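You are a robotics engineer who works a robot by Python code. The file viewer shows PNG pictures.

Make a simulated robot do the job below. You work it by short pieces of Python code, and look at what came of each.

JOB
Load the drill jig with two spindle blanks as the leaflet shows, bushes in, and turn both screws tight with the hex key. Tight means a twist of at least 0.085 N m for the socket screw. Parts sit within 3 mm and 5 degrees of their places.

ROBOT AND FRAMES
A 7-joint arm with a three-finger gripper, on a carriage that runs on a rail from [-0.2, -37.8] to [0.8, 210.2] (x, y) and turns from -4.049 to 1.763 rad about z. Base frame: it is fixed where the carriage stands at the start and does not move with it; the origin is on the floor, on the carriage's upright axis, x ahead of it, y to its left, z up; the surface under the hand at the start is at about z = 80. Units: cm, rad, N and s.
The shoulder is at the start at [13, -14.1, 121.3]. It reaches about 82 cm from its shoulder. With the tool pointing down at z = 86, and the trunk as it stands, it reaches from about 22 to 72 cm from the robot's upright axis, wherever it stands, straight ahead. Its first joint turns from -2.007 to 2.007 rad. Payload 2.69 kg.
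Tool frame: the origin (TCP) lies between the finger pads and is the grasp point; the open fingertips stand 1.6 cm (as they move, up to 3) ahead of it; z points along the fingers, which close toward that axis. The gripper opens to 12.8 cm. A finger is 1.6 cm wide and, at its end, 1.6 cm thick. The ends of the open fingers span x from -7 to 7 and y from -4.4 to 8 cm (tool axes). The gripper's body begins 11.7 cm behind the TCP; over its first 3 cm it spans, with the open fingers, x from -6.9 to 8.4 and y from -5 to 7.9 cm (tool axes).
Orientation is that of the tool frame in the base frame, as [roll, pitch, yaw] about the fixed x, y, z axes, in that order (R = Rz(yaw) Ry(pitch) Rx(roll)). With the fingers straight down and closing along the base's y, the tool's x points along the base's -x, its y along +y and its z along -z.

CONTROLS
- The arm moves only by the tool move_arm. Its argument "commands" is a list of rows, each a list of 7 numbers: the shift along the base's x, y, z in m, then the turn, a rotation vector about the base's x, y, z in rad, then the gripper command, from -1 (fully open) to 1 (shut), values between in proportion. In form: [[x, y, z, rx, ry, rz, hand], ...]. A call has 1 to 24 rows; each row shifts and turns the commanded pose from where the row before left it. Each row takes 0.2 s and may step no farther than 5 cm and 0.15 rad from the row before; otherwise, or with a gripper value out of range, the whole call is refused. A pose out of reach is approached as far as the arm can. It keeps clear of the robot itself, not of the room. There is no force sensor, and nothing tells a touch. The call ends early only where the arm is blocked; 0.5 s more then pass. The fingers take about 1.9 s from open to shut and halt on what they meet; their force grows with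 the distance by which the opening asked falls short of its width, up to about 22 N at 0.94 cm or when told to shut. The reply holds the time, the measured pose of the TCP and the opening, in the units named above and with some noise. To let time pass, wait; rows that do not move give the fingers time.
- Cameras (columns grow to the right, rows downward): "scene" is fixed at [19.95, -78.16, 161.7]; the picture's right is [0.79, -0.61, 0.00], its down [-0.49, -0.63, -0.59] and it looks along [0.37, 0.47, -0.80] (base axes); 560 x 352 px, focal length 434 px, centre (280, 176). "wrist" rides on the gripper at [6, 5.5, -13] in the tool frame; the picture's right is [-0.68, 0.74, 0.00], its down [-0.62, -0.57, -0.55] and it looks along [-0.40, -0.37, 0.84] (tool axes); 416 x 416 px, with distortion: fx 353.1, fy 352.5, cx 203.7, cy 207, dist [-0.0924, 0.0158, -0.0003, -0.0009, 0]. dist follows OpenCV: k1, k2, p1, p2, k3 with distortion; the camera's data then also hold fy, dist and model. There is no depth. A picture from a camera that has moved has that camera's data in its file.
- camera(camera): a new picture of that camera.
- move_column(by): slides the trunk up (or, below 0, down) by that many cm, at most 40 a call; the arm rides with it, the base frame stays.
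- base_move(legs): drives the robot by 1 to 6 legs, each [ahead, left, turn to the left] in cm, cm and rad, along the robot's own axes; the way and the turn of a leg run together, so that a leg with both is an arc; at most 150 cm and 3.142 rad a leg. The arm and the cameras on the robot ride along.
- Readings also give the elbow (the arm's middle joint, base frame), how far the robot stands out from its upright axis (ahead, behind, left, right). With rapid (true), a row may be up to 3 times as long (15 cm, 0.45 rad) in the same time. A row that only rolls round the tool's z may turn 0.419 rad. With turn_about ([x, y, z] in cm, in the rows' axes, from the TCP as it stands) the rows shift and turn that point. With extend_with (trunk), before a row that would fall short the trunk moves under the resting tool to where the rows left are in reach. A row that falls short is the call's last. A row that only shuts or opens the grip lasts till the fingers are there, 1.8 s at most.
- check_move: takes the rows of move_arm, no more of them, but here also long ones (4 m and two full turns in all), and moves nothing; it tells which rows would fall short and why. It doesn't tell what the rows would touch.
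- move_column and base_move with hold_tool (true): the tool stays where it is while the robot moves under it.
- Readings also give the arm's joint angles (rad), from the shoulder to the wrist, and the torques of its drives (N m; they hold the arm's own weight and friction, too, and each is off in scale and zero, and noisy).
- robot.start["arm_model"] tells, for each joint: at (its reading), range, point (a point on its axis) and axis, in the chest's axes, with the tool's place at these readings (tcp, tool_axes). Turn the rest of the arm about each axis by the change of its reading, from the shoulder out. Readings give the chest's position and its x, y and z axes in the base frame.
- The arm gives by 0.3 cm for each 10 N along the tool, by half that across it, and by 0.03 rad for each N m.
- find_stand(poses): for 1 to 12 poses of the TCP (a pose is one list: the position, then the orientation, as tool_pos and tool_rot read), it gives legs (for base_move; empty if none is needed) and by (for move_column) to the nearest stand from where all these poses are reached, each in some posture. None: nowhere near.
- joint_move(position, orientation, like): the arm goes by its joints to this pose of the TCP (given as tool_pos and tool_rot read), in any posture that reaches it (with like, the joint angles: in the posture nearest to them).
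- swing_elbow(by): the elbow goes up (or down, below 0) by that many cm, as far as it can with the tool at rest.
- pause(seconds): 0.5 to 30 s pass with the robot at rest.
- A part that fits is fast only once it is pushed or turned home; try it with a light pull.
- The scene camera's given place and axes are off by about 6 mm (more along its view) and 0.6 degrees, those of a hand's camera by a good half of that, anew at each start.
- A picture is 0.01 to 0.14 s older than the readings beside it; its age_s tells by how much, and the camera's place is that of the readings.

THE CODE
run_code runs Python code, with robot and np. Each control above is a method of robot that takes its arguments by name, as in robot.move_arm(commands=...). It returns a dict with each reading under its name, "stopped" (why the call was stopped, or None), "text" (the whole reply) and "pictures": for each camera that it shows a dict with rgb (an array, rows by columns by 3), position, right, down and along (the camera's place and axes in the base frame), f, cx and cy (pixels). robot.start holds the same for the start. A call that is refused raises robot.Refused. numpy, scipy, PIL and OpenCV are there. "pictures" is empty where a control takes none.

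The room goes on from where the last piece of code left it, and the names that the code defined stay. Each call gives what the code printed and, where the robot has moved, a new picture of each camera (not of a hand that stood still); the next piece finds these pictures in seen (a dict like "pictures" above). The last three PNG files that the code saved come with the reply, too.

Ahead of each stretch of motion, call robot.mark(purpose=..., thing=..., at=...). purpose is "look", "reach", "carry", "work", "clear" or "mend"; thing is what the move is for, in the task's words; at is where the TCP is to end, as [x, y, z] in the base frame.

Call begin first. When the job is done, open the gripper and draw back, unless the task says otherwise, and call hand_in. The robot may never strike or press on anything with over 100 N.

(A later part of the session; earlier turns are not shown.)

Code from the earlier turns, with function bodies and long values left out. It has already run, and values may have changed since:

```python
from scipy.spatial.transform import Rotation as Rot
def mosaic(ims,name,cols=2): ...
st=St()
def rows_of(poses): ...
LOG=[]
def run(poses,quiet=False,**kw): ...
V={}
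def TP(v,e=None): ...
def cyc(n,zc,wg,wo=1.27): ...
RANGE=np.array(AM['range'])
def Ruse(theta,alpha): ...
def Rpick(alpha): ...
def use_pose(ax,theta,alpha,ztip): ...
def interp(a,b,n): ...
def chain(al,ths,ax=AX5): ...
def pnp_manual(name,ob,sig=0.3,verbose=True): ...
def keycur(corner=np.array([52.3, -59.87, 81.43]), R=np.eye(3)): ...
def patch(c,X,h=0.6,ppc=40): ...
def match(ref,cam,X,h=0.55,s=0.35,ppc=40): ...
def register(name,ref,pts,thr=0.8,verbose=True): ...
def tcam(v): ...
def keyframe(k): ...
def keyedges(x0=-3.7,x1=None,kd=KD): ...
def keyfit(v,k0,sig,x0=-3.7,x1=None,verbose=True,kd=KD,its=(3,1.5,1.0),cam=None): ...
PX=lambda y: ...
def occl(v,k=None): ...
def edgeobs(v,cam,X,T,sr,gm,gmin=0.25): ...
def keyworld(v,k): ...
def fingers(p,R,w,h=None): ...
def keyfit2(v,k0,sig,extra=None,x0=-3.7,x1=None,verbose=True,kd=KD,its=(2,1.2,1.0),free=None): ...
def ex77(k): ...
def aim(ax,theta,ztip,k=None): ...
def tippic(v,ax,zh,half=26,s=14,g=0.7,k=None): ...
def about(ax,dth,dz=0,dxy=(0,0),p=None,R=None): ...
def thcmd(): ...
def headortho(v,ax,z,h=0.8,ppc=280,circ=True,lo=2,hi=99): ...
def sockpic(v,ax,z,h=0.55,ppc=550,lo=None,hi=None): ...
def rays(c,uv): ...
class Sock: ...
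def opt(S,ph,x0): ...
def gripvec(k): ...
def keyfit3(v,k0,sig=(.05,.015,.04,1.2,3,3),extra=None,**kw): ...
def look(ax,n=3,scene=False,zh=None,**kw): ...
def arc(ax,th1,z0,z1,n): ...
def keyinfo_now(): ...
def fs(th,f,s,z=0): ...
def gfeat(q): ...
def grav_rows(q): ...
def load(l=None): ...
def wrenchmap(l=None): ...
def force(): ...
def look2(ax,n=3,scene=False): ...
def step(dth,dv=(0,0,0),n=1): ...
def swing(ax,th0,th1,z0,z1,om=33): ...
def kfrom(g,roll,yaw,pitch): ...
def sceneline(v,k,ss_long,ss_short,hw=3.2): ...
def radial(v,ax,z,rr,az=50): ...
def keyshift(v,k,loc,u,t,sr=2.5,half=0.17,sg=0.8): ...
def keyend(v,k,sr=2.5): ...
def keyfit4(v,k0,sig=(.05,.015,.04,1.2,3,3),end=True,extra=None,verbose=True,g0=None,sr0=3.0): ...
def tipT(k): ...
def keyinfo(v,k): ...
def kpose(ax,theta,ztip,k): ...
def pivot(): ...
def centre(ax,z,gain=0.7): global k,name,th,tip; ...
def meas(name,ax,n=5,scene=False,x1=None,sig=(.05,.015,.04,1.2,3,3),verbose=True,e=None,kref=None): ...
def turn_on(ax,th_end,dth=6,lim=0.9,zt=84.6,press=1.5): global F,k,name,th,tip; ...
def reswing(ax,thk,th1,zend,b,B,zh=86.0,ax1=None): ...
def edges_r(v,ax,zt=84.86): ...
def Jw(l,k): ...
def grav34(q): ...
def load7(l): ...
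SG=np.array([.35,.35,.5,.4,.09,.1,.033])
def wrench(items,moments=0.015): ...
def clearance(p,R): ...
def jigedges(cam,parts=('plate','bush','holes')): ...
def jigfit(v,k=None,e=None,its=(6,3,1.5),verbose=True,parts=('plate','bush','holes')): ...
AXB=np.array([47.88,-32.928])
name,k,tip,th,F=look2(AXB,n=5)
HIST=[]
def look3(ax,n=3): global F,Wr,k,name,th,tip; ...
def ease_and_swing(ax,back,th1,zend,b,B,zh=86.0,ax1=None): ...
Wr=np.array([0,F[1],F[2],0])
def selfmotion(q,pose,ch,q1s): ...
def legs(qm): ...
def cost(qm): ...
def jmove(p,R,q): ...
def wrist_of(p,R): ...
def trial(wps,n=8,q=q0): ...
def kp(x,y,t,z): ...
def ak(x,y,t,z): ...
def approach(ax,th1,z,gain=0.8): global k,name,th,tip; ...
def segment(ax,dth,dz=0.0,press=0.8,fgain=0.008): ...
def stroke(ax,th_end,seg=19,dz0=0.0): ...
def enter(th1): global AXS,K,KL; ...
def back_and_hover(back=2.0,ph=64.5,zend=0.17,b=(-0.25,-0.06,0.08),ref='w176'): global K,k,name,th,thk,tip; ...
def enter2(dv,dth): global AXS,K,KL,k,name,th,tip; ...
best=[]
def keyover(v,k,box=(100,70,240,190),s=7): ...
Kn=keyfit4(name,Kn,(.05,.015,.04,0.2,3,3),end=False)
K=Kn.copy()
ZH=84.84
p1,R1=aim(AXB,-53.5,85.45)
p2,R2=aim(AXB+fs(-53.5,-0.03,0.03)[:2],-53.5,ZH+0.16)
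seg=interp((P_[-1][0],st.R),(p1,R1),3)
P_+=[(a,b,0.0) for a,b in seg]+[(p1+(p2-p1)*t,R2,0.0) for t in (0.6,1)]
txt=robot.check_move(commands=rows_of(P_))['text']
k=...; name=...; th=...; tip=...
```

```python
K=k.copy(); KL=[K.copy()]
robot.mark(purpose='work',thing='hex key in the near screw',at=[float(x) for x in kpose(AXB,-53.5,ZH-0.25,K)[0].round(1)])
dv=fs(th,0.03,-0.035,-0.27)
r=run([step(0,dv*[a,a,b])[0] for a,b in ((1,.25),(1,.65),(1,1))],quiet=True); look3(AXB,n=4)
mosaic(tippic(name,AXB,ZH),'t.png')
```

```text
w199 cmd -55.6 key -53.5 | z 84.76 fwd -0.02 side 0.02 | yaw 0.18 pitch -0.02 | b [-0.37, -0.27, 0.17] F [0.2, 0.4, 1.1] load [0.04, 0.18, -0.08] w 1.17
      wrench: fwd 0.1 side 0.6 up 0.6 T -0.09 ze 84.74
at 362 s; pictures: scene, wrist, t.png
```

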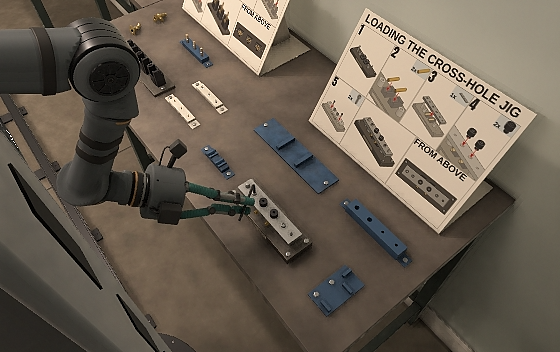

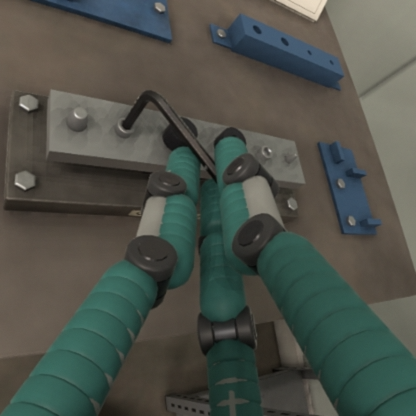

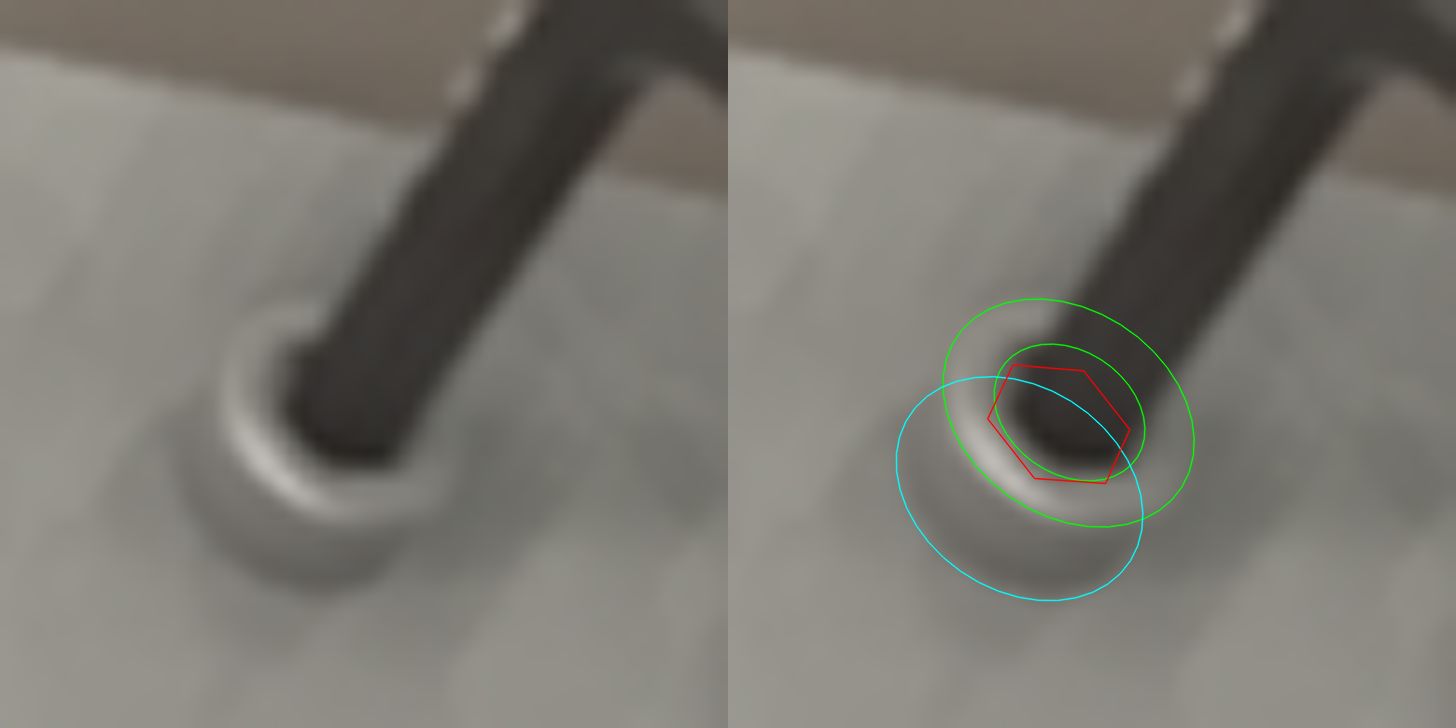

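```python
dv=fs(th,-0.01,0,-0.16)
r=run([(st.p+dv*[1,1,0.6],st.R,0.0),(st.p+dv,st.R,0.0)],quiet=True); look3(AXB,n=4)
if tip[2]<ZH-0.15 and F[2]<3.5:
    Wr[1]=F[1]=-1.5
    n0=len(HIST); ok=stroke(AXB,-125,17); print(ok)
    edges_r(name,AXB); print(wrench([(l,kk) for l,kk,_ in HIST[n0:]]))
mosaic(tippic(name,AXB,ZH-0.01),'t.png')
```

```text
w200 cmd -55.6 key -53.8 | z 84.58 fwd -0.03 side 0.00 | yaw 0.38 pitch 0.01 | b [-0.39, -0.26, 0.14] F [0.2, 0.5, 1.4] load [0.07, 0.25, -0.1] w 1.17
      wrench: fwd 0.9 side 1.4 up 0.4 T -0.10 ze 84.54
w201 cmd -73.0 key -70.3 | z 84.55 fwd -0.02 side 0.01 | yaw -0.88 pitch 0.30 | b [-0.39, -0.28, 0.19] F [0.1, -0.8, 0.3] load [-0.21, -0.21, -0.03] w 1.17
      wrench: fwd 1.4 side 0.5 up -1.1 T -0.11 ze 84.52
w202 cmd -90.3 key -87.3 | z 84.56 fwd -0.05 side -0.00 | yaw -1.26 pitch 0.18 | b [-0.47, -0.29, 0.22] F [0.2, -3.4, 0.1] load [-0.81, -0.56, 0.05] w 1.17
      wrench: fwd 1.9 side -2.1 up -1.3 T -0.05 ze 84.48
w203 cmd -107.7 key -105.3 | z 84.51 fwd 0.03 side 0.04 | yaw -0.86 pitch 0.07 | b [-0.48, -0.24, 0.14] F [0.9, -4.3, 3.4] load [-1.07, 0.53, 0.01] w 1.17
      wrench: fwd 4.6 side -2.4 up 1.2 T 0.13 ze 84.54
halt
False
w203 bottom edge r 0.480 (contrast 13.3)  top edge r 0.504
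(array([ 2.89, -0.78, -0.88, -0.  ]), array([0.37, 0.32, 0.37, 0.05]))
at 366 s; pictures: scene, wrist, t.png
```

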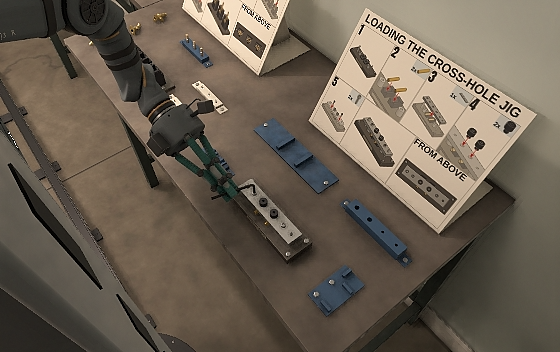

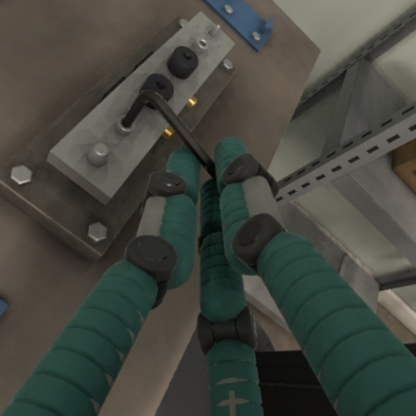

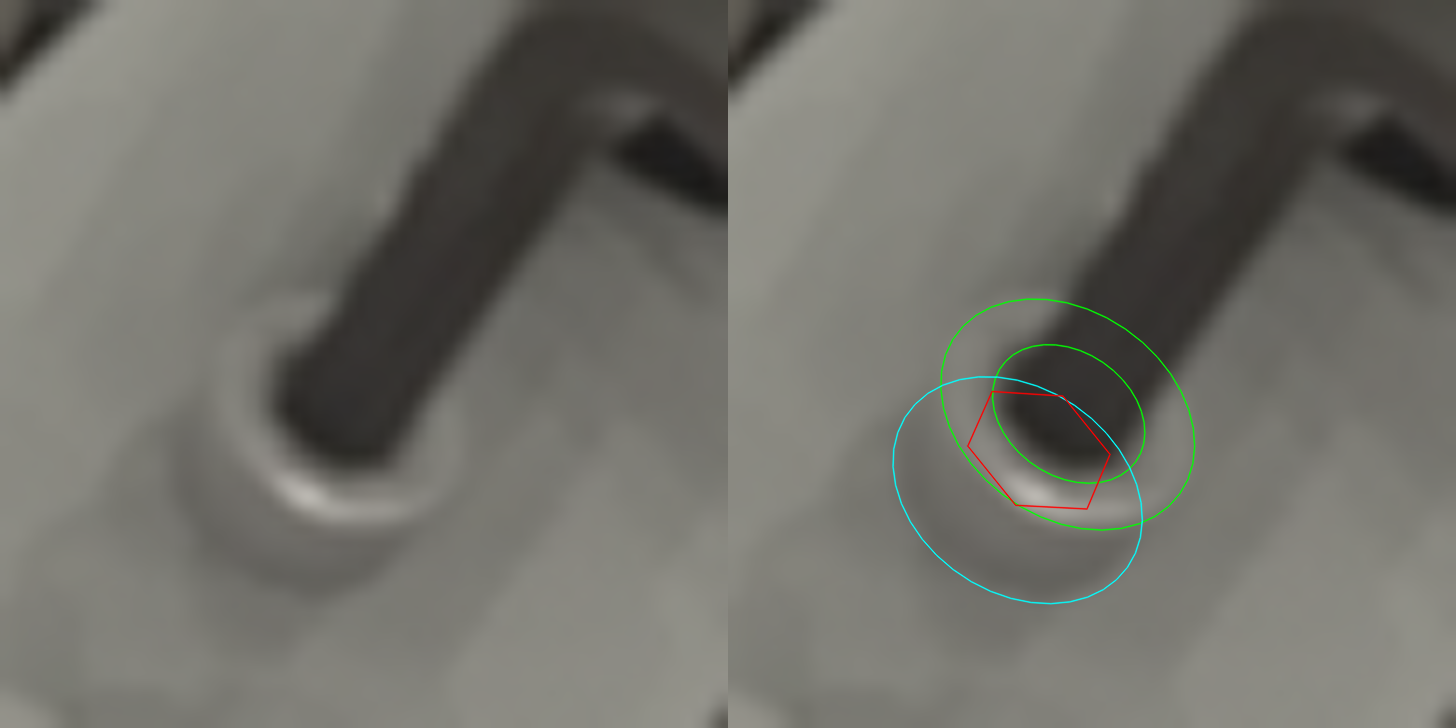

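```python
print(SG)
for i,(l,kk,t) in enumerate(HIST):
    W_,s_=wrench([(l,kk)]); print(i,'t %.0f'%l.get('time',0) if 'time' in l else '', 'th %.0f'%t,'yaw %.1f'%kk[4],'W',W_.round(2).tolist(),'sd',s_.round(2).tolist(),'l7',load7(l).round(2).tolist())
```

```text
[0.35 0.35 0.5  0.4  0.09 0.1  0.03]
0  th -65 yaw 13.0 W [0.06, 0.52, 0.35, 0.01] sd [0.85, 0.65, 0.74, 0.07] l7 [0.25, 0.04, -0.27, -0.24, 0.06, 0.16, -0.03]
1  th -83 yaw 13.4 W [-0.19, -1.49, -2.93, -0.17] sd [0.65, 0.54, 0.64, 0.07] l7 [-0.34, 0.18, -0.26, -0.21, -0.24, -0.96, 0.08]
2  th -103 yaw 14.3 W [0.46, -1.88, 1.51, -0.07] sd [0.57, 0.47, 0.58, 0.07] l7 [0.09, -0.13, -0.28, -0.96, -0.59, 0.09, -0.06]
3  th -121 yaw 14.8 W [-0.2, -1.18, -0.39, -0.13] sd [0.54, 0.44, 0.53, 0.07] l7 [0.7, -0.33, -0.35, -0.51, -0.45, -0.29, -0.02]
4  th 2 yaw 14.5 W [-2.4, -0.98, 1.82, -0.02] sd [1.24, 0.56, 0.78, 0.07] l7 [-0.19, -0.49, 0.84, -0.37, 0.06, 0.04, -0.03]
5  th 2 yaw 14.7 W [0.45, -1.62, 4.1, -0.06] sd [1.25, 0.57, 0.78, 0.07] l7 [-0.58, -0.52, 1.69, -0.1, 0.0, 0.96, -0.17]
6  th 5 yaw 14.7 W [-1.86, -0.69, 2.48, -0.04] sd [1.16, 0.53, 0.74, 0.07] l7 [0.16, -0.86, 0.52, -0.61, 0.13, 0.3, -0.07]
7  th -7 yaw 13.9 W [-5.4, -3.16, 1.75, 0.04] sd [1.58, 0.72, 1.0, 0.07] l7 [-0.89, -1.21, 0.58, 0.61, -0.32, -0.42, 0.09]
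8  th -20 yaw 13.7 W [0.71, -2.27, 0.55, -0.01] sd [2.04, 1.08, 1.35, 0.07] l7 [-1.54, -0.67, 1.22, 0.66, -0.33, 0.25, 0.01]
9  th -34 yaw 14.9 W [0.02, -2.35, 0.52, -0.07] sd [2.13, 1.48, 1.51, 0.07] l7 [-0.61, -1.22, 1.15, 0.45, -0.18, 0.17, 0.0]
10  th -47 yaw 14.9 W [3.72, -2.12, -1.45, -0.04] sd [2.04, 1.96, 1.38, 0.1] l7 [-1.82, -1.49, 1.15, 0.92, 0.04, 0.46, 0.05]
11  th -43 yaw 14.3 W [0.25, 1.44, -0.71, -0.11] sd [1.03, 0.75, 1.19, 0.07] l7 [0.44, 0.67, 0.06, 0.36, 0.25, 0.1, -0.07]
12  th -61 yaw 12.6 W [0.5, -3.1, 2.66, -0.04] sd [0.88, 0.56, 0.85, 0.07] l7 [-0.71, -0.56, -0.35, -0.23, -1.19, -0.38, -0.06]
13  th -81 yaw 13.2 W [2.3, -3.06, 2.22, -0.07] sd [0.7, 0.52, 0.7, 0.07] l7 [-1.62, -0.75, -1.0, -1.09, -1.32, -0.04, -0.09]
14  th -101 yaw 13.6 W [2.14, -2.01, -0.16, -0.05] sd [0.56, 0.48, 0.6, 0.06] l7 [-1.37, -0.27, -1.16, -0.97, -0.87, -0.01, 0.0]
15  th -119 yaw 13.6 W [1.32, -0.1, 0.08, -0.1] sd [0.52, 0.44, 0.55, 0.06] l7 [-0.65, -0.14, -0.89, -0.65, -0.2, 0.13, -0.09]
16  th -55 yaw 13.1 W [0.57, 0.25, -0.83, -0.12] sd [0.92, 0.57, 0.94, 0.07] l7 [-0.25, -0.21, -0.38, 0.22, -0.08, -0.15, -0.04]
17  th -71 yaw 12.4 W [0.68, -2.66, 1.07, -0.04] sd [0.79, 0.53, 0.76, 0.07] l7 [-1.05, 0.11, -0.34, -0.33, -0.96, -0.44, 0.02]
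18  th -88 yaw 13.0 W [2.43, -2.64, -0.09, -0.04] sd [0.64, 0.5, 0.65, 0.07] l7 [-1.54, -0.72, -1.31, -1.39, -1.05, -0.23, 0.02]
19  th -104 yaw 13.3 W [1.41, -2.47, 0.53, -0.05] sd [0.55, 0.47, 0.59, 0.06] l7 [-0.87, -0.13, -0.72, -0.89, -0.87, 0.07, 0.01]
20  th -119 yaw 13.2 W [1.73, -1.25, 1.71, -0.03] sd [0.52, 0.44, 0.55, 0.06] l7 [-1.1, -0.11, 0.16, -0.62, -0.39, 0.52, -0.06]
21  th -54 yaw 12.8 W [0.36, 0.32, -0.35, -0.11] sd [0.92, 0.56, 0.94, 0.07] l7 [0.03, -0.14, -0.26, 0.51, -0.06, -0.07, -0.05]
22  th -70 yaw 11.7 W [1.18, -1.9, 0.98, -0.12] sd [0.8, 0.52, 0.76, 0.07] l7 [-0.99, -0.71, -0.48, -0.68, -0.86, -0.27, -0.07]
23  th -87 yaw 12.8 W [2.26, -1.44, 2.19, -0.06] sd [0.64, 0.51, 0.65, 0.07] l7 [-1.47, -0.58, -0.15, -0.58, -0.81, 0.4, -0.11]
24  th -103 yaw 12.9 W [2.2, -2.64, 1.8, -0.05] sd [0.55, 0.47, 0.59, 0.06] l7 [-1.12, -0.49, -0.75, -1.4, -0.91, 0.42, -0.06]
25  th -118 yaw 12.8 W [1.0, -2.16, 0.93, -0.1] sd [0.52, 0.44, 0.56, 0.06] l7 [-0.31, 0.08, -0.55, -0.94, -0.69, 0.16, -0.05]
26  th -53 yaw 12.1 W [0.61, 0.56, -0.67, 0.0] sd [0.94, 0.57, 0.95, 0.07] l7 [-0.22, -0.32, 0.03, -0.08, 0.12, 0.06, -0.0]
27  th -53 yaw 12.0 W [0.44, 0.01, 2.46, -0.09] sd [0.94, 0.57, 0.94, 0.07] l7 [-0.64, -0.18, 1.05, 0.06, -0.31, 0.33, -0.16]
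28  th -68 yaw 10.2 W [1.13, -2.53, 2.85, -0.04] sd [0.81, 0.51, 0.76, 0.07] l7 [-1.14, -0.64, -0.25, -0.84, -1.05, 0.04, -0.1]
29  th -84 yaw 10.4 W [2.12, -2.31, 1.58, -0.14] sd [0.66, 0.49, 0.66, 0.07] l7 [-1.22, -1.03, -1.13, -0.99, -1.01, 0.15, -0.12]
30  th -101 yaw 11.3 W [1.5, -2.49, 1.45, -0.11] sd [0.56, 0.46, 0.59, 0.06] l7 [-0.52, -0.72, -0.92, -1.09, -0.84, 0.27, -0.08]
31  th -117 yaw 11.6 W [1.86, -1.84, 2.36, -0.1] sd [0.52, 0.44, 0.55, 0.06] l7 [-0.13, -0.79, -0.62, -1.21, -0.44, 0.58, -0.14]
32  th -53 yaw 11.4 W [0.02, 1.49, -0.78, 0.03] sd [0.94, 0.56, 0.94, 0.07] l7 [0.03, 1.18, 0.6, 0.26, 0.45, 0.19, 0.02]
33  th -67 yaw 9.2 W [0.46, -0.76, 0.94, -0.13] sd [0.8, 0.51, 0.76, 0.07] l7 [-0.67, -0.1, 0.11, -0.14, -0.47, -0.05, -0.09]
34  th -84 yaw 9.9 W [1.19, -3.57, 0.3, -0.01] sd [0.65, 0.49, 0.67, 0.06] l7 [-1.03, -0.48, -1.41, -1.31, -1.09, -0.26, 0.06]
35  th -101 yaw 10.5 W [0.4, -3.47, 0.73, -0.04] sd [0.56, 0.46, 0.6, 0.06] l7 [0.27, -0.16, -1.74, -1.48, -0.93, -0.06, 0.01]
36  th -116 yaw 10.4 W [-1.32, -3.91, 1.49, -0.01] sd [0.52, 0.43, 0.56, 0.06] l7 [1.18, 1.22, -0.67, -0.82, -0.89, -0.08, 0.04]
37  th -54 yaw 19.8 W [0.07, 0.55, 0.62, -0.09] sd [0.93, 0.75, 1.01, 0.08] l7 [0.32, -0.42, -0.14, 0.78, 0.04, 0.18, -0.08]
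38  th -54 yaw 20.0 W [0.87, 1.41, 0.4, -0.1] sd [0.92, 0.76, 1.01, 0.08] l7 [-0.03, 0.31, 0.94, 0.83, 0.07, 0.25, -0.1]
39  th -70 yaw 18.8 W [1.38, 0.53, -1.14, -0.11] sd [0.8, 0.63, 0.77, 0.07] l7 [-0.85, -0.03, -0.14, 0.26, -0.21, -0.21, -0.03]
40  th -87 yaw 18.4 W [1.91, -2.14, -1.28, -0.05] sd [0.64, 0.57, 0.65, 0.07] l7 [-0.41, -1.74, -1.49, -1.38, -0.81, -0.56, 0.05]
41  th -105 yaw 18.8 W [4.64, -2.42, 1.23, 0.13] sd [0.54, 0.51, 0.57, 0.07] l7 [-1.58, -1.44, -2.17, -1.99, -1.07, 0.53, 0.01]
at 366 s; pictures: none, as the robot has not moved
```

```python
r=segment(AXB,-11,fgain=0.0); print(load7(LOG[-1]).round(2),r['joint angles'])
```

```text
w204 cmd -118.7 key -116.6 | z 84.47 fwd 0.06 side 0.06 | yaw -0.28 pitch -0.11 | b [-0.48, -0.24, 0.07] F [0.6, -0.6, 2.9] load [0.05, 0.84, -0.02] w 1.17
      wrench: fwd 5.4 side 1.7 up 0.3 T 0.21 ze 84.55
[-2.29 -1.64 -1.51 -1.59  0.05  0.84 -0.02] [-1.244, 0.747, 1.857, 0.93, 2.663, -1.522, 1.89]
at 367 s; pictures: scene, wrist
```

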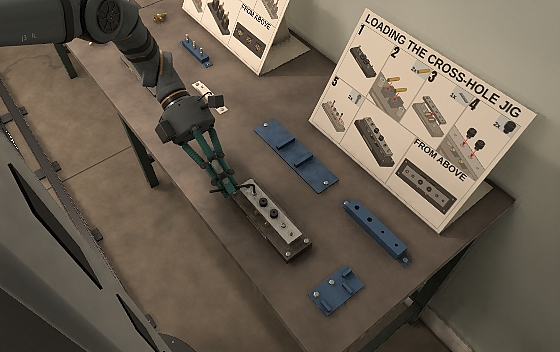

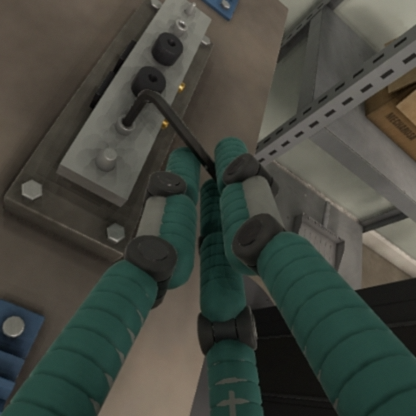

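```python
r=segment(AXB,-10,fgain=0.0); print(load7(LOG[-1]).round(2),r.get('joint angles'))
edges_r(name,AXB); mosaic(tippic(name,AXB,ZH-0.01),'t.png')
```

```text
would fall short: row 2 (row 2: joint 5 at its end (1 is at the shoulder); short by 0.3 cm and 0.052 rad; another posture of the arm reaches the last pose; with
[-2.29 -1.64 -1.51 -1.59  0.05  0.84 -0.02] None
w204 bottom edge r 0.471 (contrast 15.7)  top edge r 0.504
at 367 s; pictures: scene, wrist, t.png
```

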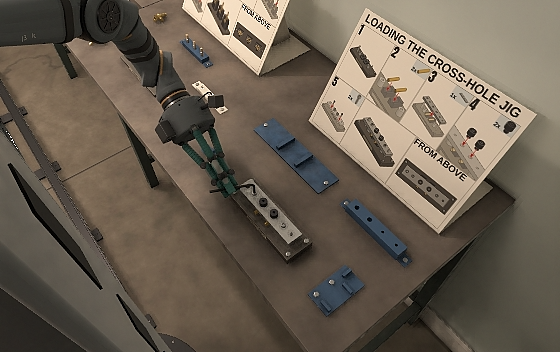

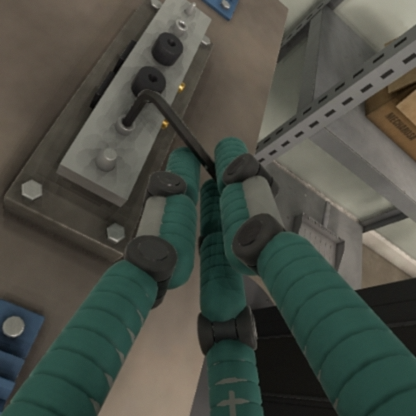

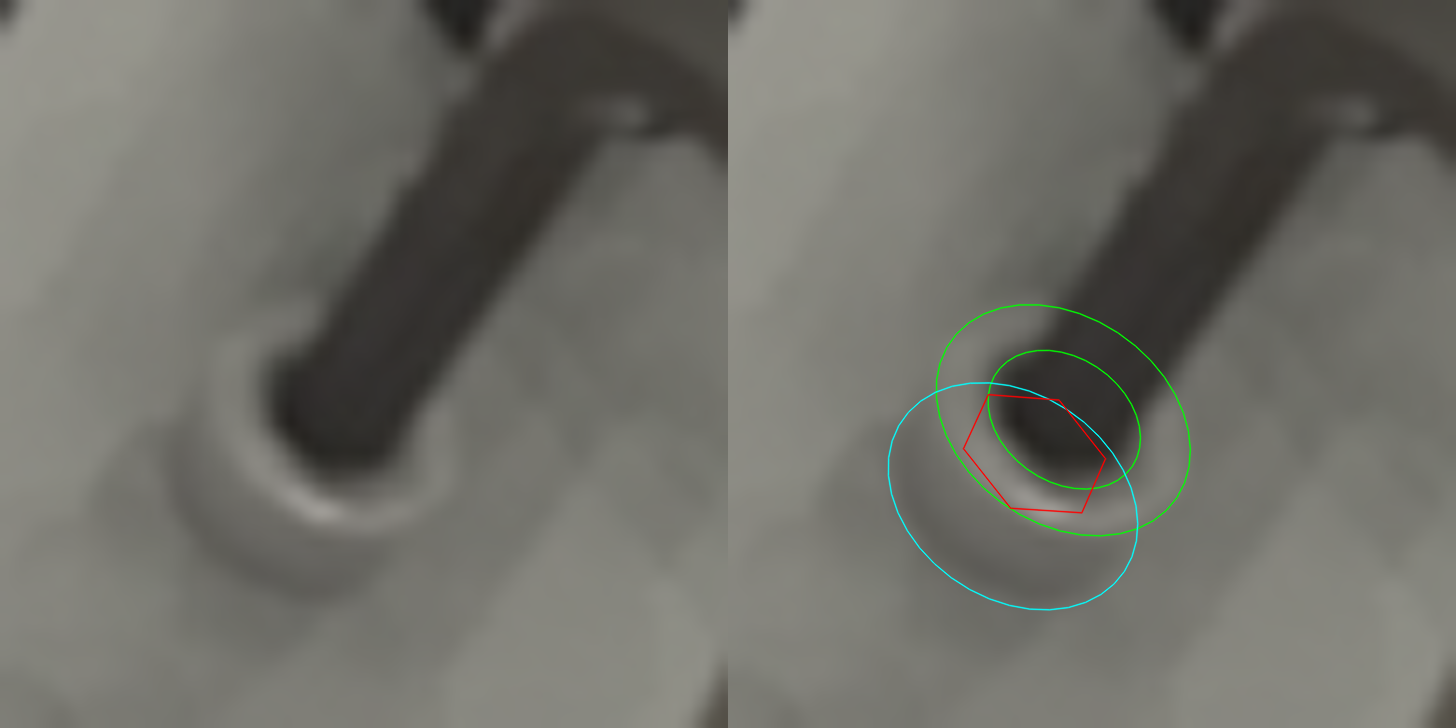

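```python
print(RANGE.round(2).tolist())
for d in (4,5,6,7,8):
    P_=step(-d,(0,0,0),2); print(d,robot.check_move(commands=rows_of(P_))['text'][:90])
print(st.last['chest position'],st.last['elbow'])
```

```text
[[-1.95, 1.95], [-2.36, 2.36], [-0.31, 2.71], [0.03, 2.57], [-2.86, 2.86], [-2.86, 2.86], [-3.0, 3.0]]
4 every row is in reach
5 every row is in reach
6 every row is in reach
7 every row is in reach
8 every row is in reach
[-0.14, -37.39, 133.62] [34.34, -10.03, 122.26]
at 367 s; pictures: scene, wrist
```

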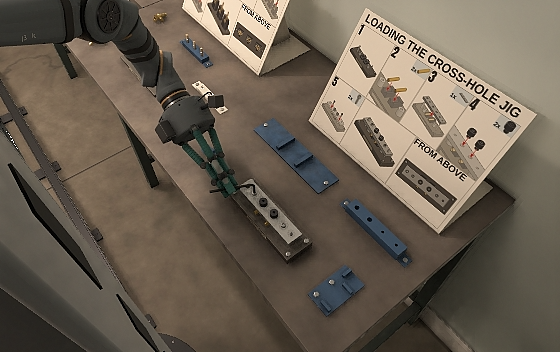

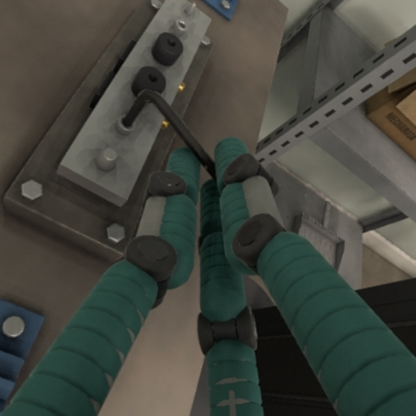

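```python
r=run(step(-6,(0,0,0),2),quiet=True); look3(AXB,n=5); print(load7(LOG[-1]).round(2),r.get('joint angles'),r['chest position'])
edges_r(name,AXB)
```

```text
w205 cmd -124.7 key -122.5 | z 84.52 fwd 0.02 side 0.06 | yaw -0.18 pitch -0.31 | b [-0.5, -0.18, 0.09] F [1.3, -2.6, 6.0] load [-0.21, 1.32, -0.2] w 1.2
      wrench: fwd 5.5 side -0.2 up 3.4 T 0.02 ze 84.54
[-1.44 -2.14 -1.46 -2.37 -0.21  1.32 -0.2 ] [-1.124, 0.618, 1.918, 0.756, 2.833, -1.665, 1.892] [-0.19, -37.35, 133.61]
w205 bottom edge r 0.483 (contrast 13.6)  top edge r 0.501
at 368 s; pictures: scene, wrist
```

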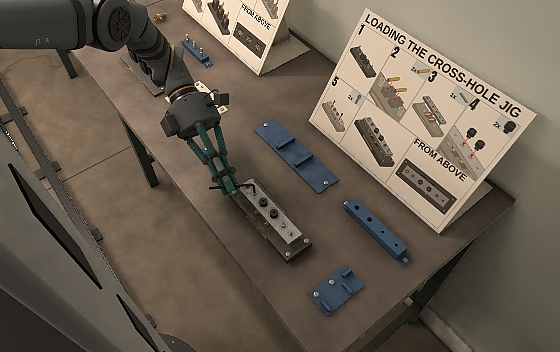

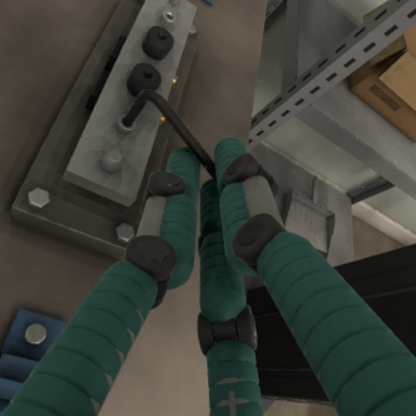

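```python
r=robot.camera(camera='wrist'); print([k_ for k_ in r.keys()]); print(r['text'][:600])
for l,kk,t in HIST[-4:]:
    J,_=Jw(l,kk); print(round(t),l['joint angles']); print(np.c_[J,load7(l)].round(3))
```

```text
['stopped', 'text', 'taken', 'pictures']
taken
-87 [-1.607, 1.175, 1.74, 1.515, 1.831, -1.274, 2.248]
[[-0.42 -0.02 -0.    1.   -0.   -0.   -0.41]
 [-0.42  0.14 -0.    1.   -0.   -0.   -1.74]
 [-0.18  0.46  0.34 -0.    0.93  0.38 -1.49]
 [-0.15  0.38  0.06 -0.    0.93  0.38 -1.38]
 [-0.17  0.23 -0.03  0.99 -0.04  0.1  -0.81]
 [ 0.05  0.16  0.21  0.59  0.08 -0.8  -0.56]
 [-0.01 -0.02 -0.04  0.48 -0.8  -0.36  0.05]]
-105 [-1.408, 0.918, 1.791, 1.187, 2.354, -1.347, 1.976]
[[-0.4  -0.15 -0.    1.   -0.   -0.   -1.58]
 [-0.41  0.01 -0.    1.   -0.   -0.   -1.44]
 [-0.34  0.36  0.3  -0.    0.73  0.68 -2.17]
 [-0.27  0.29  0.02 -0.    0.73  0.68 -1.99]
 [-0.14  0.26  0.05  0.99  0.11 -0.12 -1.07]
 [ 0.09  0.1   0.23  0.39  0.02 -0.92  0.53]
 [-0.01 -0.02 -0.04  0.47 -0.8  -0.36  0.01]]
-117 [-1.244, 0.747, 1.857, 0.93, 2.663, -1.522, 1.89]
[[-0.36 -0.23 -0.    1.   -0.   -0.   -2.29]
 [-0.38 -0.07 -0.    1.   -0.   -0.   -1.64]
 [-0.4   0.28  0.28 -0.    0.57  0.82 -1.51]
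 [-0.31  0.22  0.01 -0.    0.57  0.82 -1.59]
 [-0.12  0.27  0.09  0.94  0.28 -0.2   0.05]
 [ 0.11  0.08  0.23  0.33  0.01 -0.94  0.83]
 [-0.01 -0.02 -0.04  0.47 -0.8  -0.37 -0.02]]
-122 [-1.124, 0.618, 1.918, 0.756, 2.833, -1.665, 1.892]
[[-0.33 -0.26 -0.    1.   -0.   -0.   -1.44]
 [-0.35 -0.1  -0.    1.   -0.   -0.   -2.14]
 [-0.43  0.23  0.26 -0.    0.48  0.88 -1.46]
 [-0.32  0.17  0.    0.    0.48  0.88 -2.37]
 [-0.11  0.28  0.12  0.89  0.4  -0.22 -0.21]
 [ 0.11  0.08  0.23  0.33  0.01 -0.94  1.32]
 [-0.01 -0.02 -0.04  0.47 -0.8  -0.38 -0.2 ]]
at 368 s; pictures: none, as the robot has not moved
```

```python
r=run(step(3.0,(0,0,0.05),1),quiet=True); look3(AXB,n=5); print(load7(LOG[-1]).round(2),r.get('joint angles'),r['chest position'])
mosaic(tippic(name,AXB,ZH-0.01),'t.png')
```

```text
w206 cmd -121.7 key -121.4 | z 84.44 fwd -0.03 side 0.02 | yaw 1.47 pitch 0.79 | b [-0.41, -0.04, 0.07] F [0.7, -1.9, 2.9] load [-0.36, 0.45, -0.15] w 1.2
      wrench: fwd 0.7 side -1.7 up 2.6 T -0.14 ze 84.40
[ 0.52 -0.44 -0.45 -1.04 -0.36  0.45 -0.15] [-1.187, 0.686, 1.883, 0.846, 2.745, -1.583, 1.888] [-0.33, -37.06, 133.51]
at 368 s; pictures: scene, wrist, t.png
```

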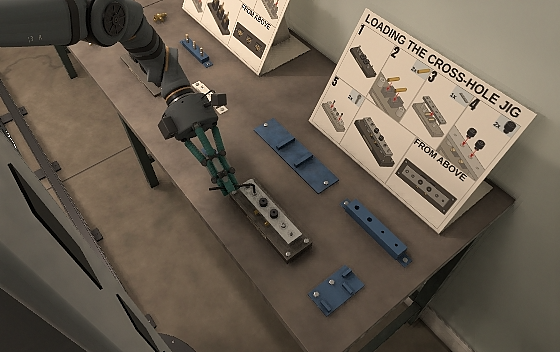

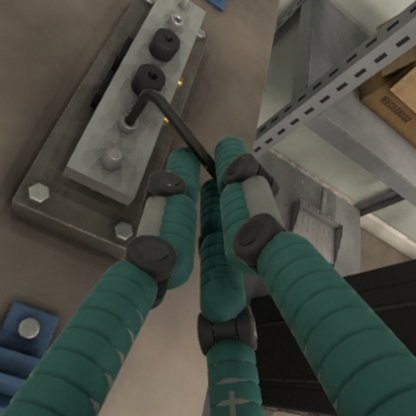

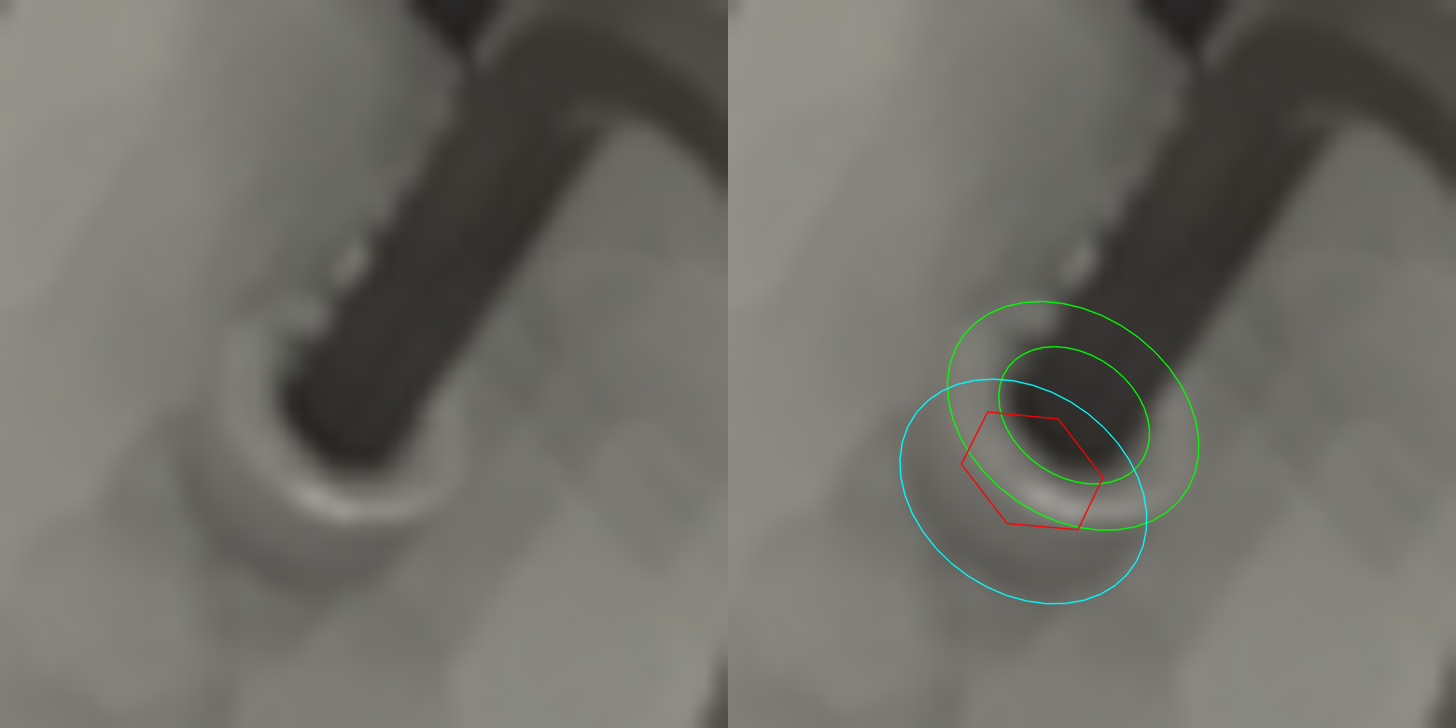

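```python
r=run([step(0.4*a,fs(thcmd(),0.04,-0.02,0)*a+[0,0,0.22*b],1)[0] for a,b in ((1,0.45),(1,1))],quiet=True); look3(AXB,n=5); print(load7(LOG[-1]).round(2),r.get('joint angles'),r['chest position'])
mosaic(tippic(name,AXB,ZH-0.01),'t.png')
```

```text
w207 cmd -121.3 key -120.3 | z 84.44 fwd -0.01 side 0.03 | yaw 0.92 pitch 1.01 | b [-0.36, -0.09, -0.13] F [0.2, -2.6, 0.2] load [-0.73, -0.23, -0.0] w 1.2
      wrench: fwd 1.3 side -1.7 up -0.7 T -0.09 ze 84.42
[ 0.43 -0.89 -1.15 -1.28 -0.73 -0.23 -0.  ] [-1.199, 0.702, 1.869, 0.873, 2.731, -1.569, 1.883] [-0.17, -37.23, 133.61]
at 369 s; pictures: scene, wrist, t.png
```

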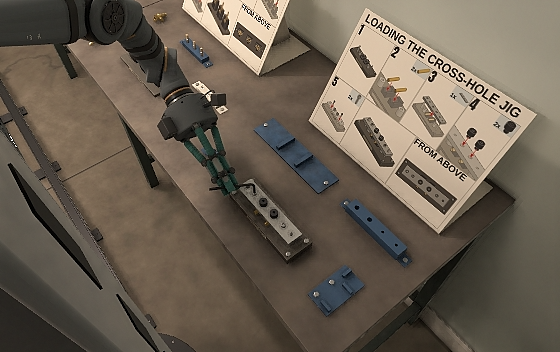

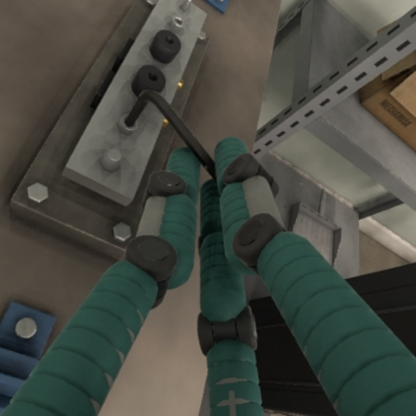

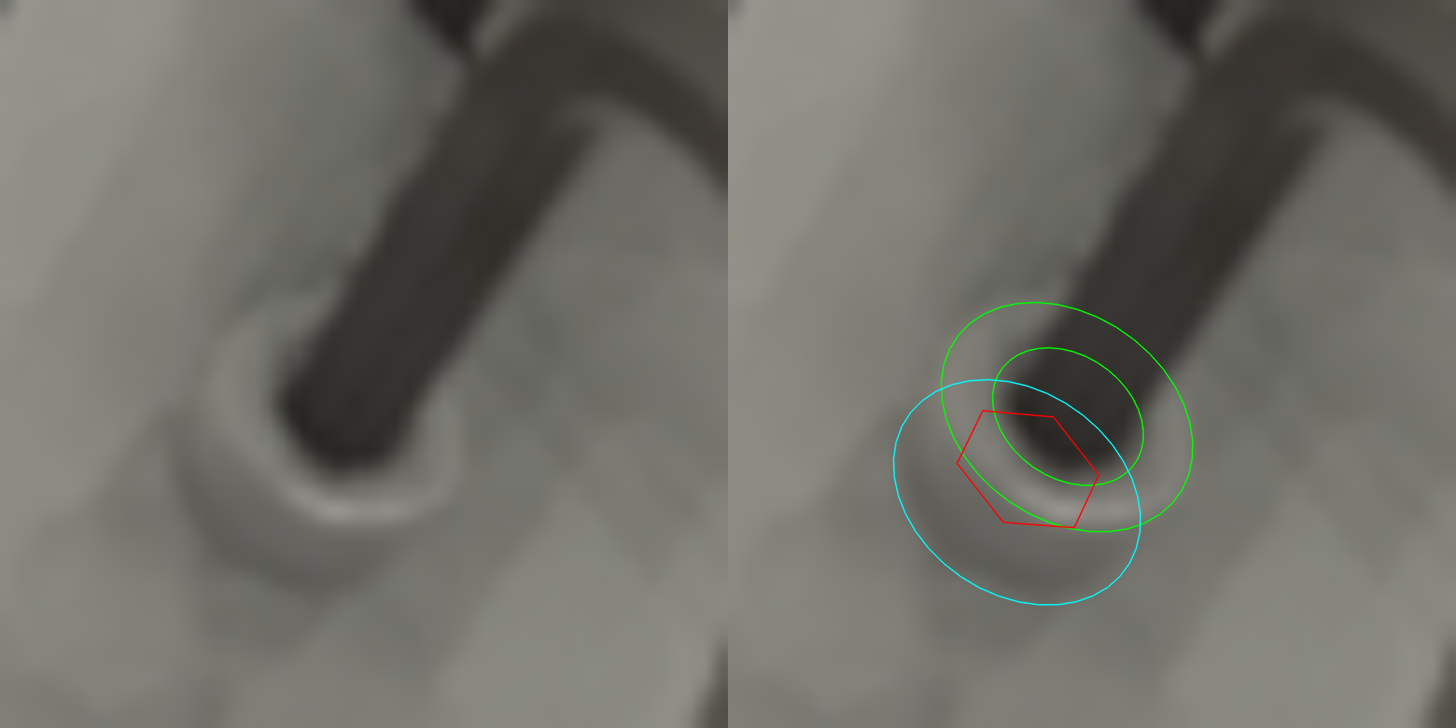

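```python
r=run([step(0.3*a,fs(thcmd(),0.02,-0.04,0)*a+[0,0,0.62*b],1)[0] for a,b in ((1,0.25),(1,0.6),(1,1))],quiet=True); look3(AXB,n=5); print(load7(LOG[-1]).round(2),r.get('joint angles'),r['chest position'])
mosaic(tippic(name,AXB,ZH-0.01),'t.png')
```

```text
w208 cmd -121.0 key -119.3 | z 85.39 fwd 0.07 side 0.20 | yaw 0.36 pitch 0.19 | b [-0.25, -0.3, 0.1] F [-0.3, 0.7, -1.2] load [0.1, -0.25, 0.04] w 1.17
      wrench: fwd 0.2 side 0.8 up -1.3 T 0.02 ze 85.48
[ 0.17 -0.63  0.17 -0.58  0.1  -0.25  0.04] [-1.229, 0.738, 1.833, 0.93, 2.7, -1.552, 1.894] [-0.16, -37.22, 133.62]
at 370 s; pictures: scene, wrist, t.png
```

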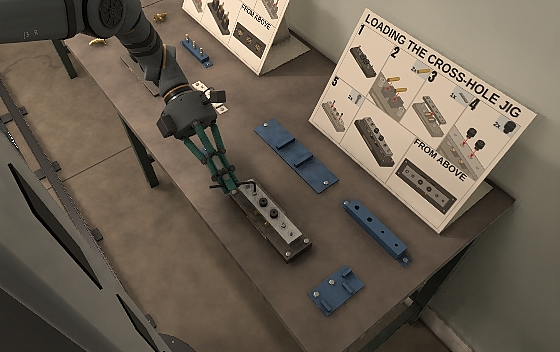

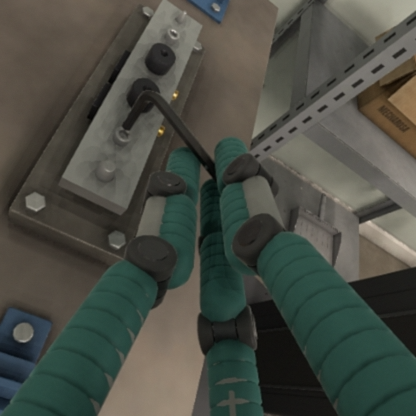

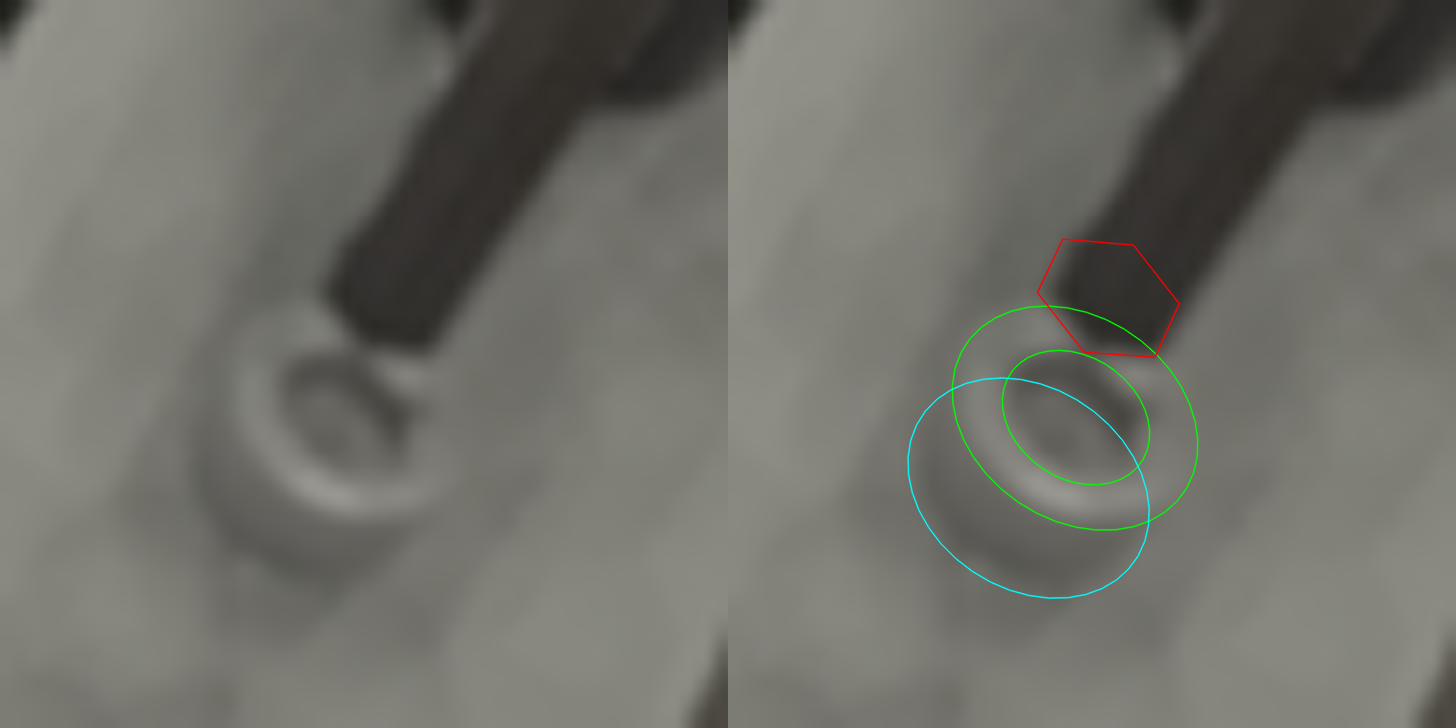

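```python
S_=Sock(name,AXB,84.83,rmax=0.36)
out=[min(S_.fit(ph,dx,dy) for dx in (-.015,0.015) for dy in (-.015,0.015)) for ph in range(0,60,4)]
print(np.round(out,2).tolist(),'best',4*int(np.argmin(out))); edges_r(name,AXB)
mosaic([sockpic(name,AXB,84.81)],'t3.png',1)
print(k.round(2),V['w198']['k'].round(2),V['w200']['k'].round(2))
```

```text
[9.93, 9.98, 10.05, 9.94, 9.82, 9.47, 8.62, 8.16, 6.89, 6.87, 6.77, 7.24, 8.32, 9.0, 9.72] best 40
w208 bottom edge r 0.443 (contrast 15.9)  top edge r 0.470
[ 4.58  0.41  3.83 30.59 20.   10.69] [ 4.6   0.4   3.79 30.6  19.64 10.5 ] [ 4.59  0.41  3.81 30.6  20.02 10.51]
at 370 s; pictures: t3.png
```

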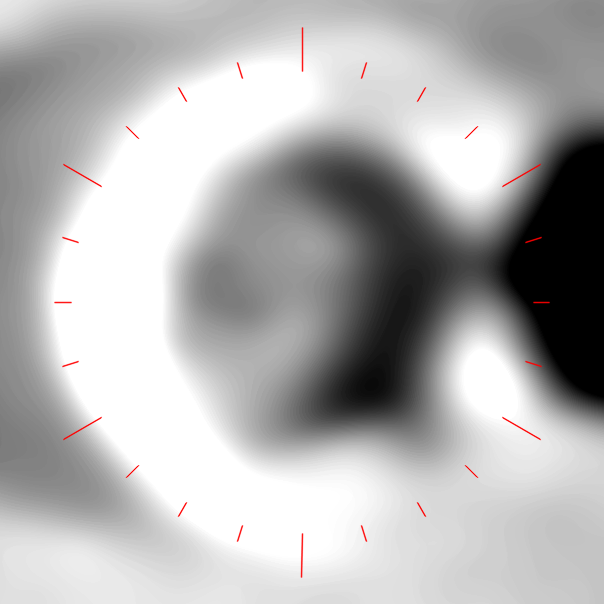

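```python
K=np.r_[4.59,0.405,3.81,30.6,19.85,10.55]; KL=[K.copy()]; ZH=84.825
keep=(st.b.copy(),st.B.copy())
st.b,st.B=np.array([-0.40,-0.24,0.08]),TP('w198')[1]@V['w198']['cR'].T
th0=keyinfo_now(); th1=-57; AXS=AXB+fs(th1,-0.03,0.02)[:2]; p0,R0=aim(AXS,th0,85.45)
n=11; w=np.ones(n); w[0]=0.4;w[1]=0.8;w[-2]=0.7;w[-1]=0.3; P_=[]
for t in np.cumsum(w)/w.sum():
    p,R=aim(AXS,th0+(th1-th0)*t,85.45); f=max(0,1-3*t)
    P_.append((p+(st.p-p0)*f,Rot.from_rotvec(Rot.from_matrix(st.R@R0.T).as_rotvec()*max(0,1-2*t)).as_matrix()@R,0.0))
P_+=[(*aim(AXS,th1,z),0.0) for z in (85.15,ZH+0.17)]
txt=robot.check_move(commands=rows_of(P_))['text']; print(txt[:100],(st.p-p0).round(2))
if txt.startswith('every'):
    robot.mark(purpose='work',thing='hex key in the near screw',at=[float(x) for x in kpose(AXB,th1,ZH-0.25,K)[0].round(1)])
    r=run(P_,quiet=True); name,k,tip,th=look(AXB,n=6,sig=(.05,.015,.04,0.2,3,3),x1=2.6); edges_r(name,AXB); print(r['joint angles'],r['elbow'],r['chest position'][2],force())
    mosaic(tippic(name,AXB,ZH),'t.png')
```

```text
every row is in reach [ 0.03 -0.09 -0.08]
w209 th cmd -59.3 key -57.2 | tip z 84.92 fwd -0.030 side 0.102 (on top: 0.037 0.132) | lean f 0.001 s -0.007 | dk [0.0, 0.32, 0.4] b [-0.34, -0.18, 0.03] read [-0.2, -0.29, 0.23] tq [0.44, -1.02, 0.01] w 1.17
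w209 bottom edge r 0.475 (contrast 20.7)  top edge r 0.510
[-1.749, 1.749, 1.775, 1.916, 1.087, -1.901, 2.658] [30.51, -21.46, 123.82] 133.03 [ 0.09 -0.26  0.39]
at 373 s; pictures: scene, wrist, t.png
```

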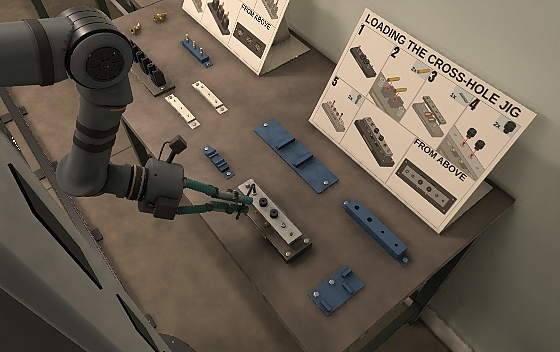

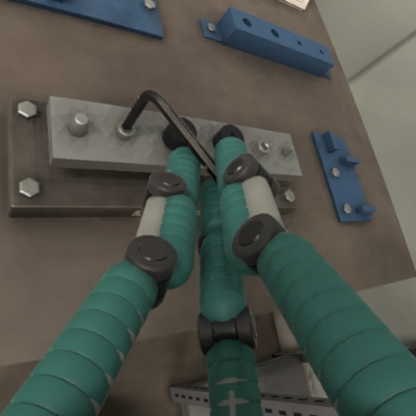

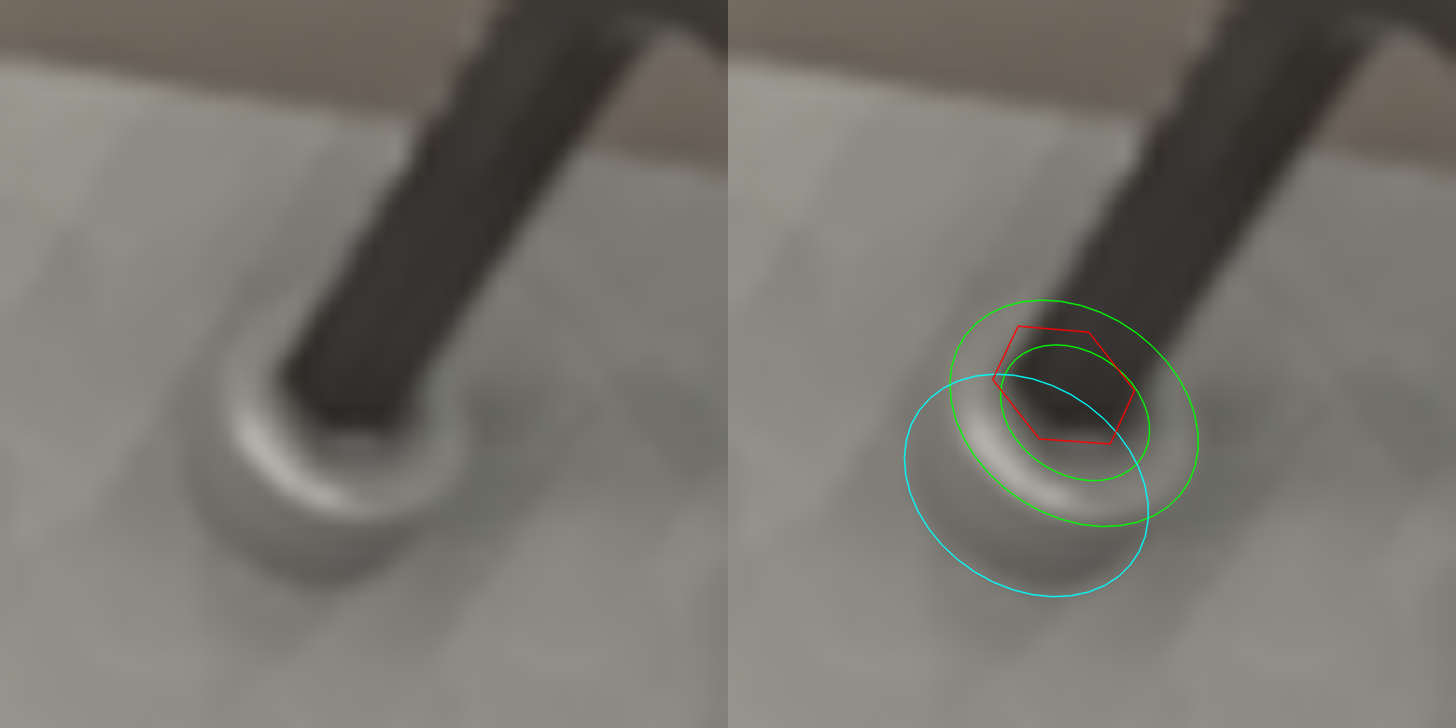

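```python
K=np.r_[k[:4],0.5*(k[4:]+K[4:])]; KL=[K.copy()]
dv=fs(th,-0.005,-0.07,-0.33)
r=run([step(0,dv*[a,a,b])[0] for a,b in ((1,.2),(1,.6),(1,1))],quiet=True); look3(AXB,n=4); print(load7(LOG[-1]).round(2))
mosaic(tippic(name,AXB,ZH),'t.png')
```

```text
w210 cmd -59.4 key -57.3 | z 84.71 fwd -0.04 side -0.00 | yaw 0.24 pitch 0.13 | b [-0.4, -0.21, 0.13] F [0.3, 1.5, 2.3] load [0.22, 0.55, -0.18] w 1.17
      wrench: fwd -0.2 side 1.6 up 1.8 T -0.16 ze 84.66
[ 0.4   0.16  0.61  1.22  0.22  0.55 -0.18]
at 373 s; pictures: scene, wrist, t.png
```

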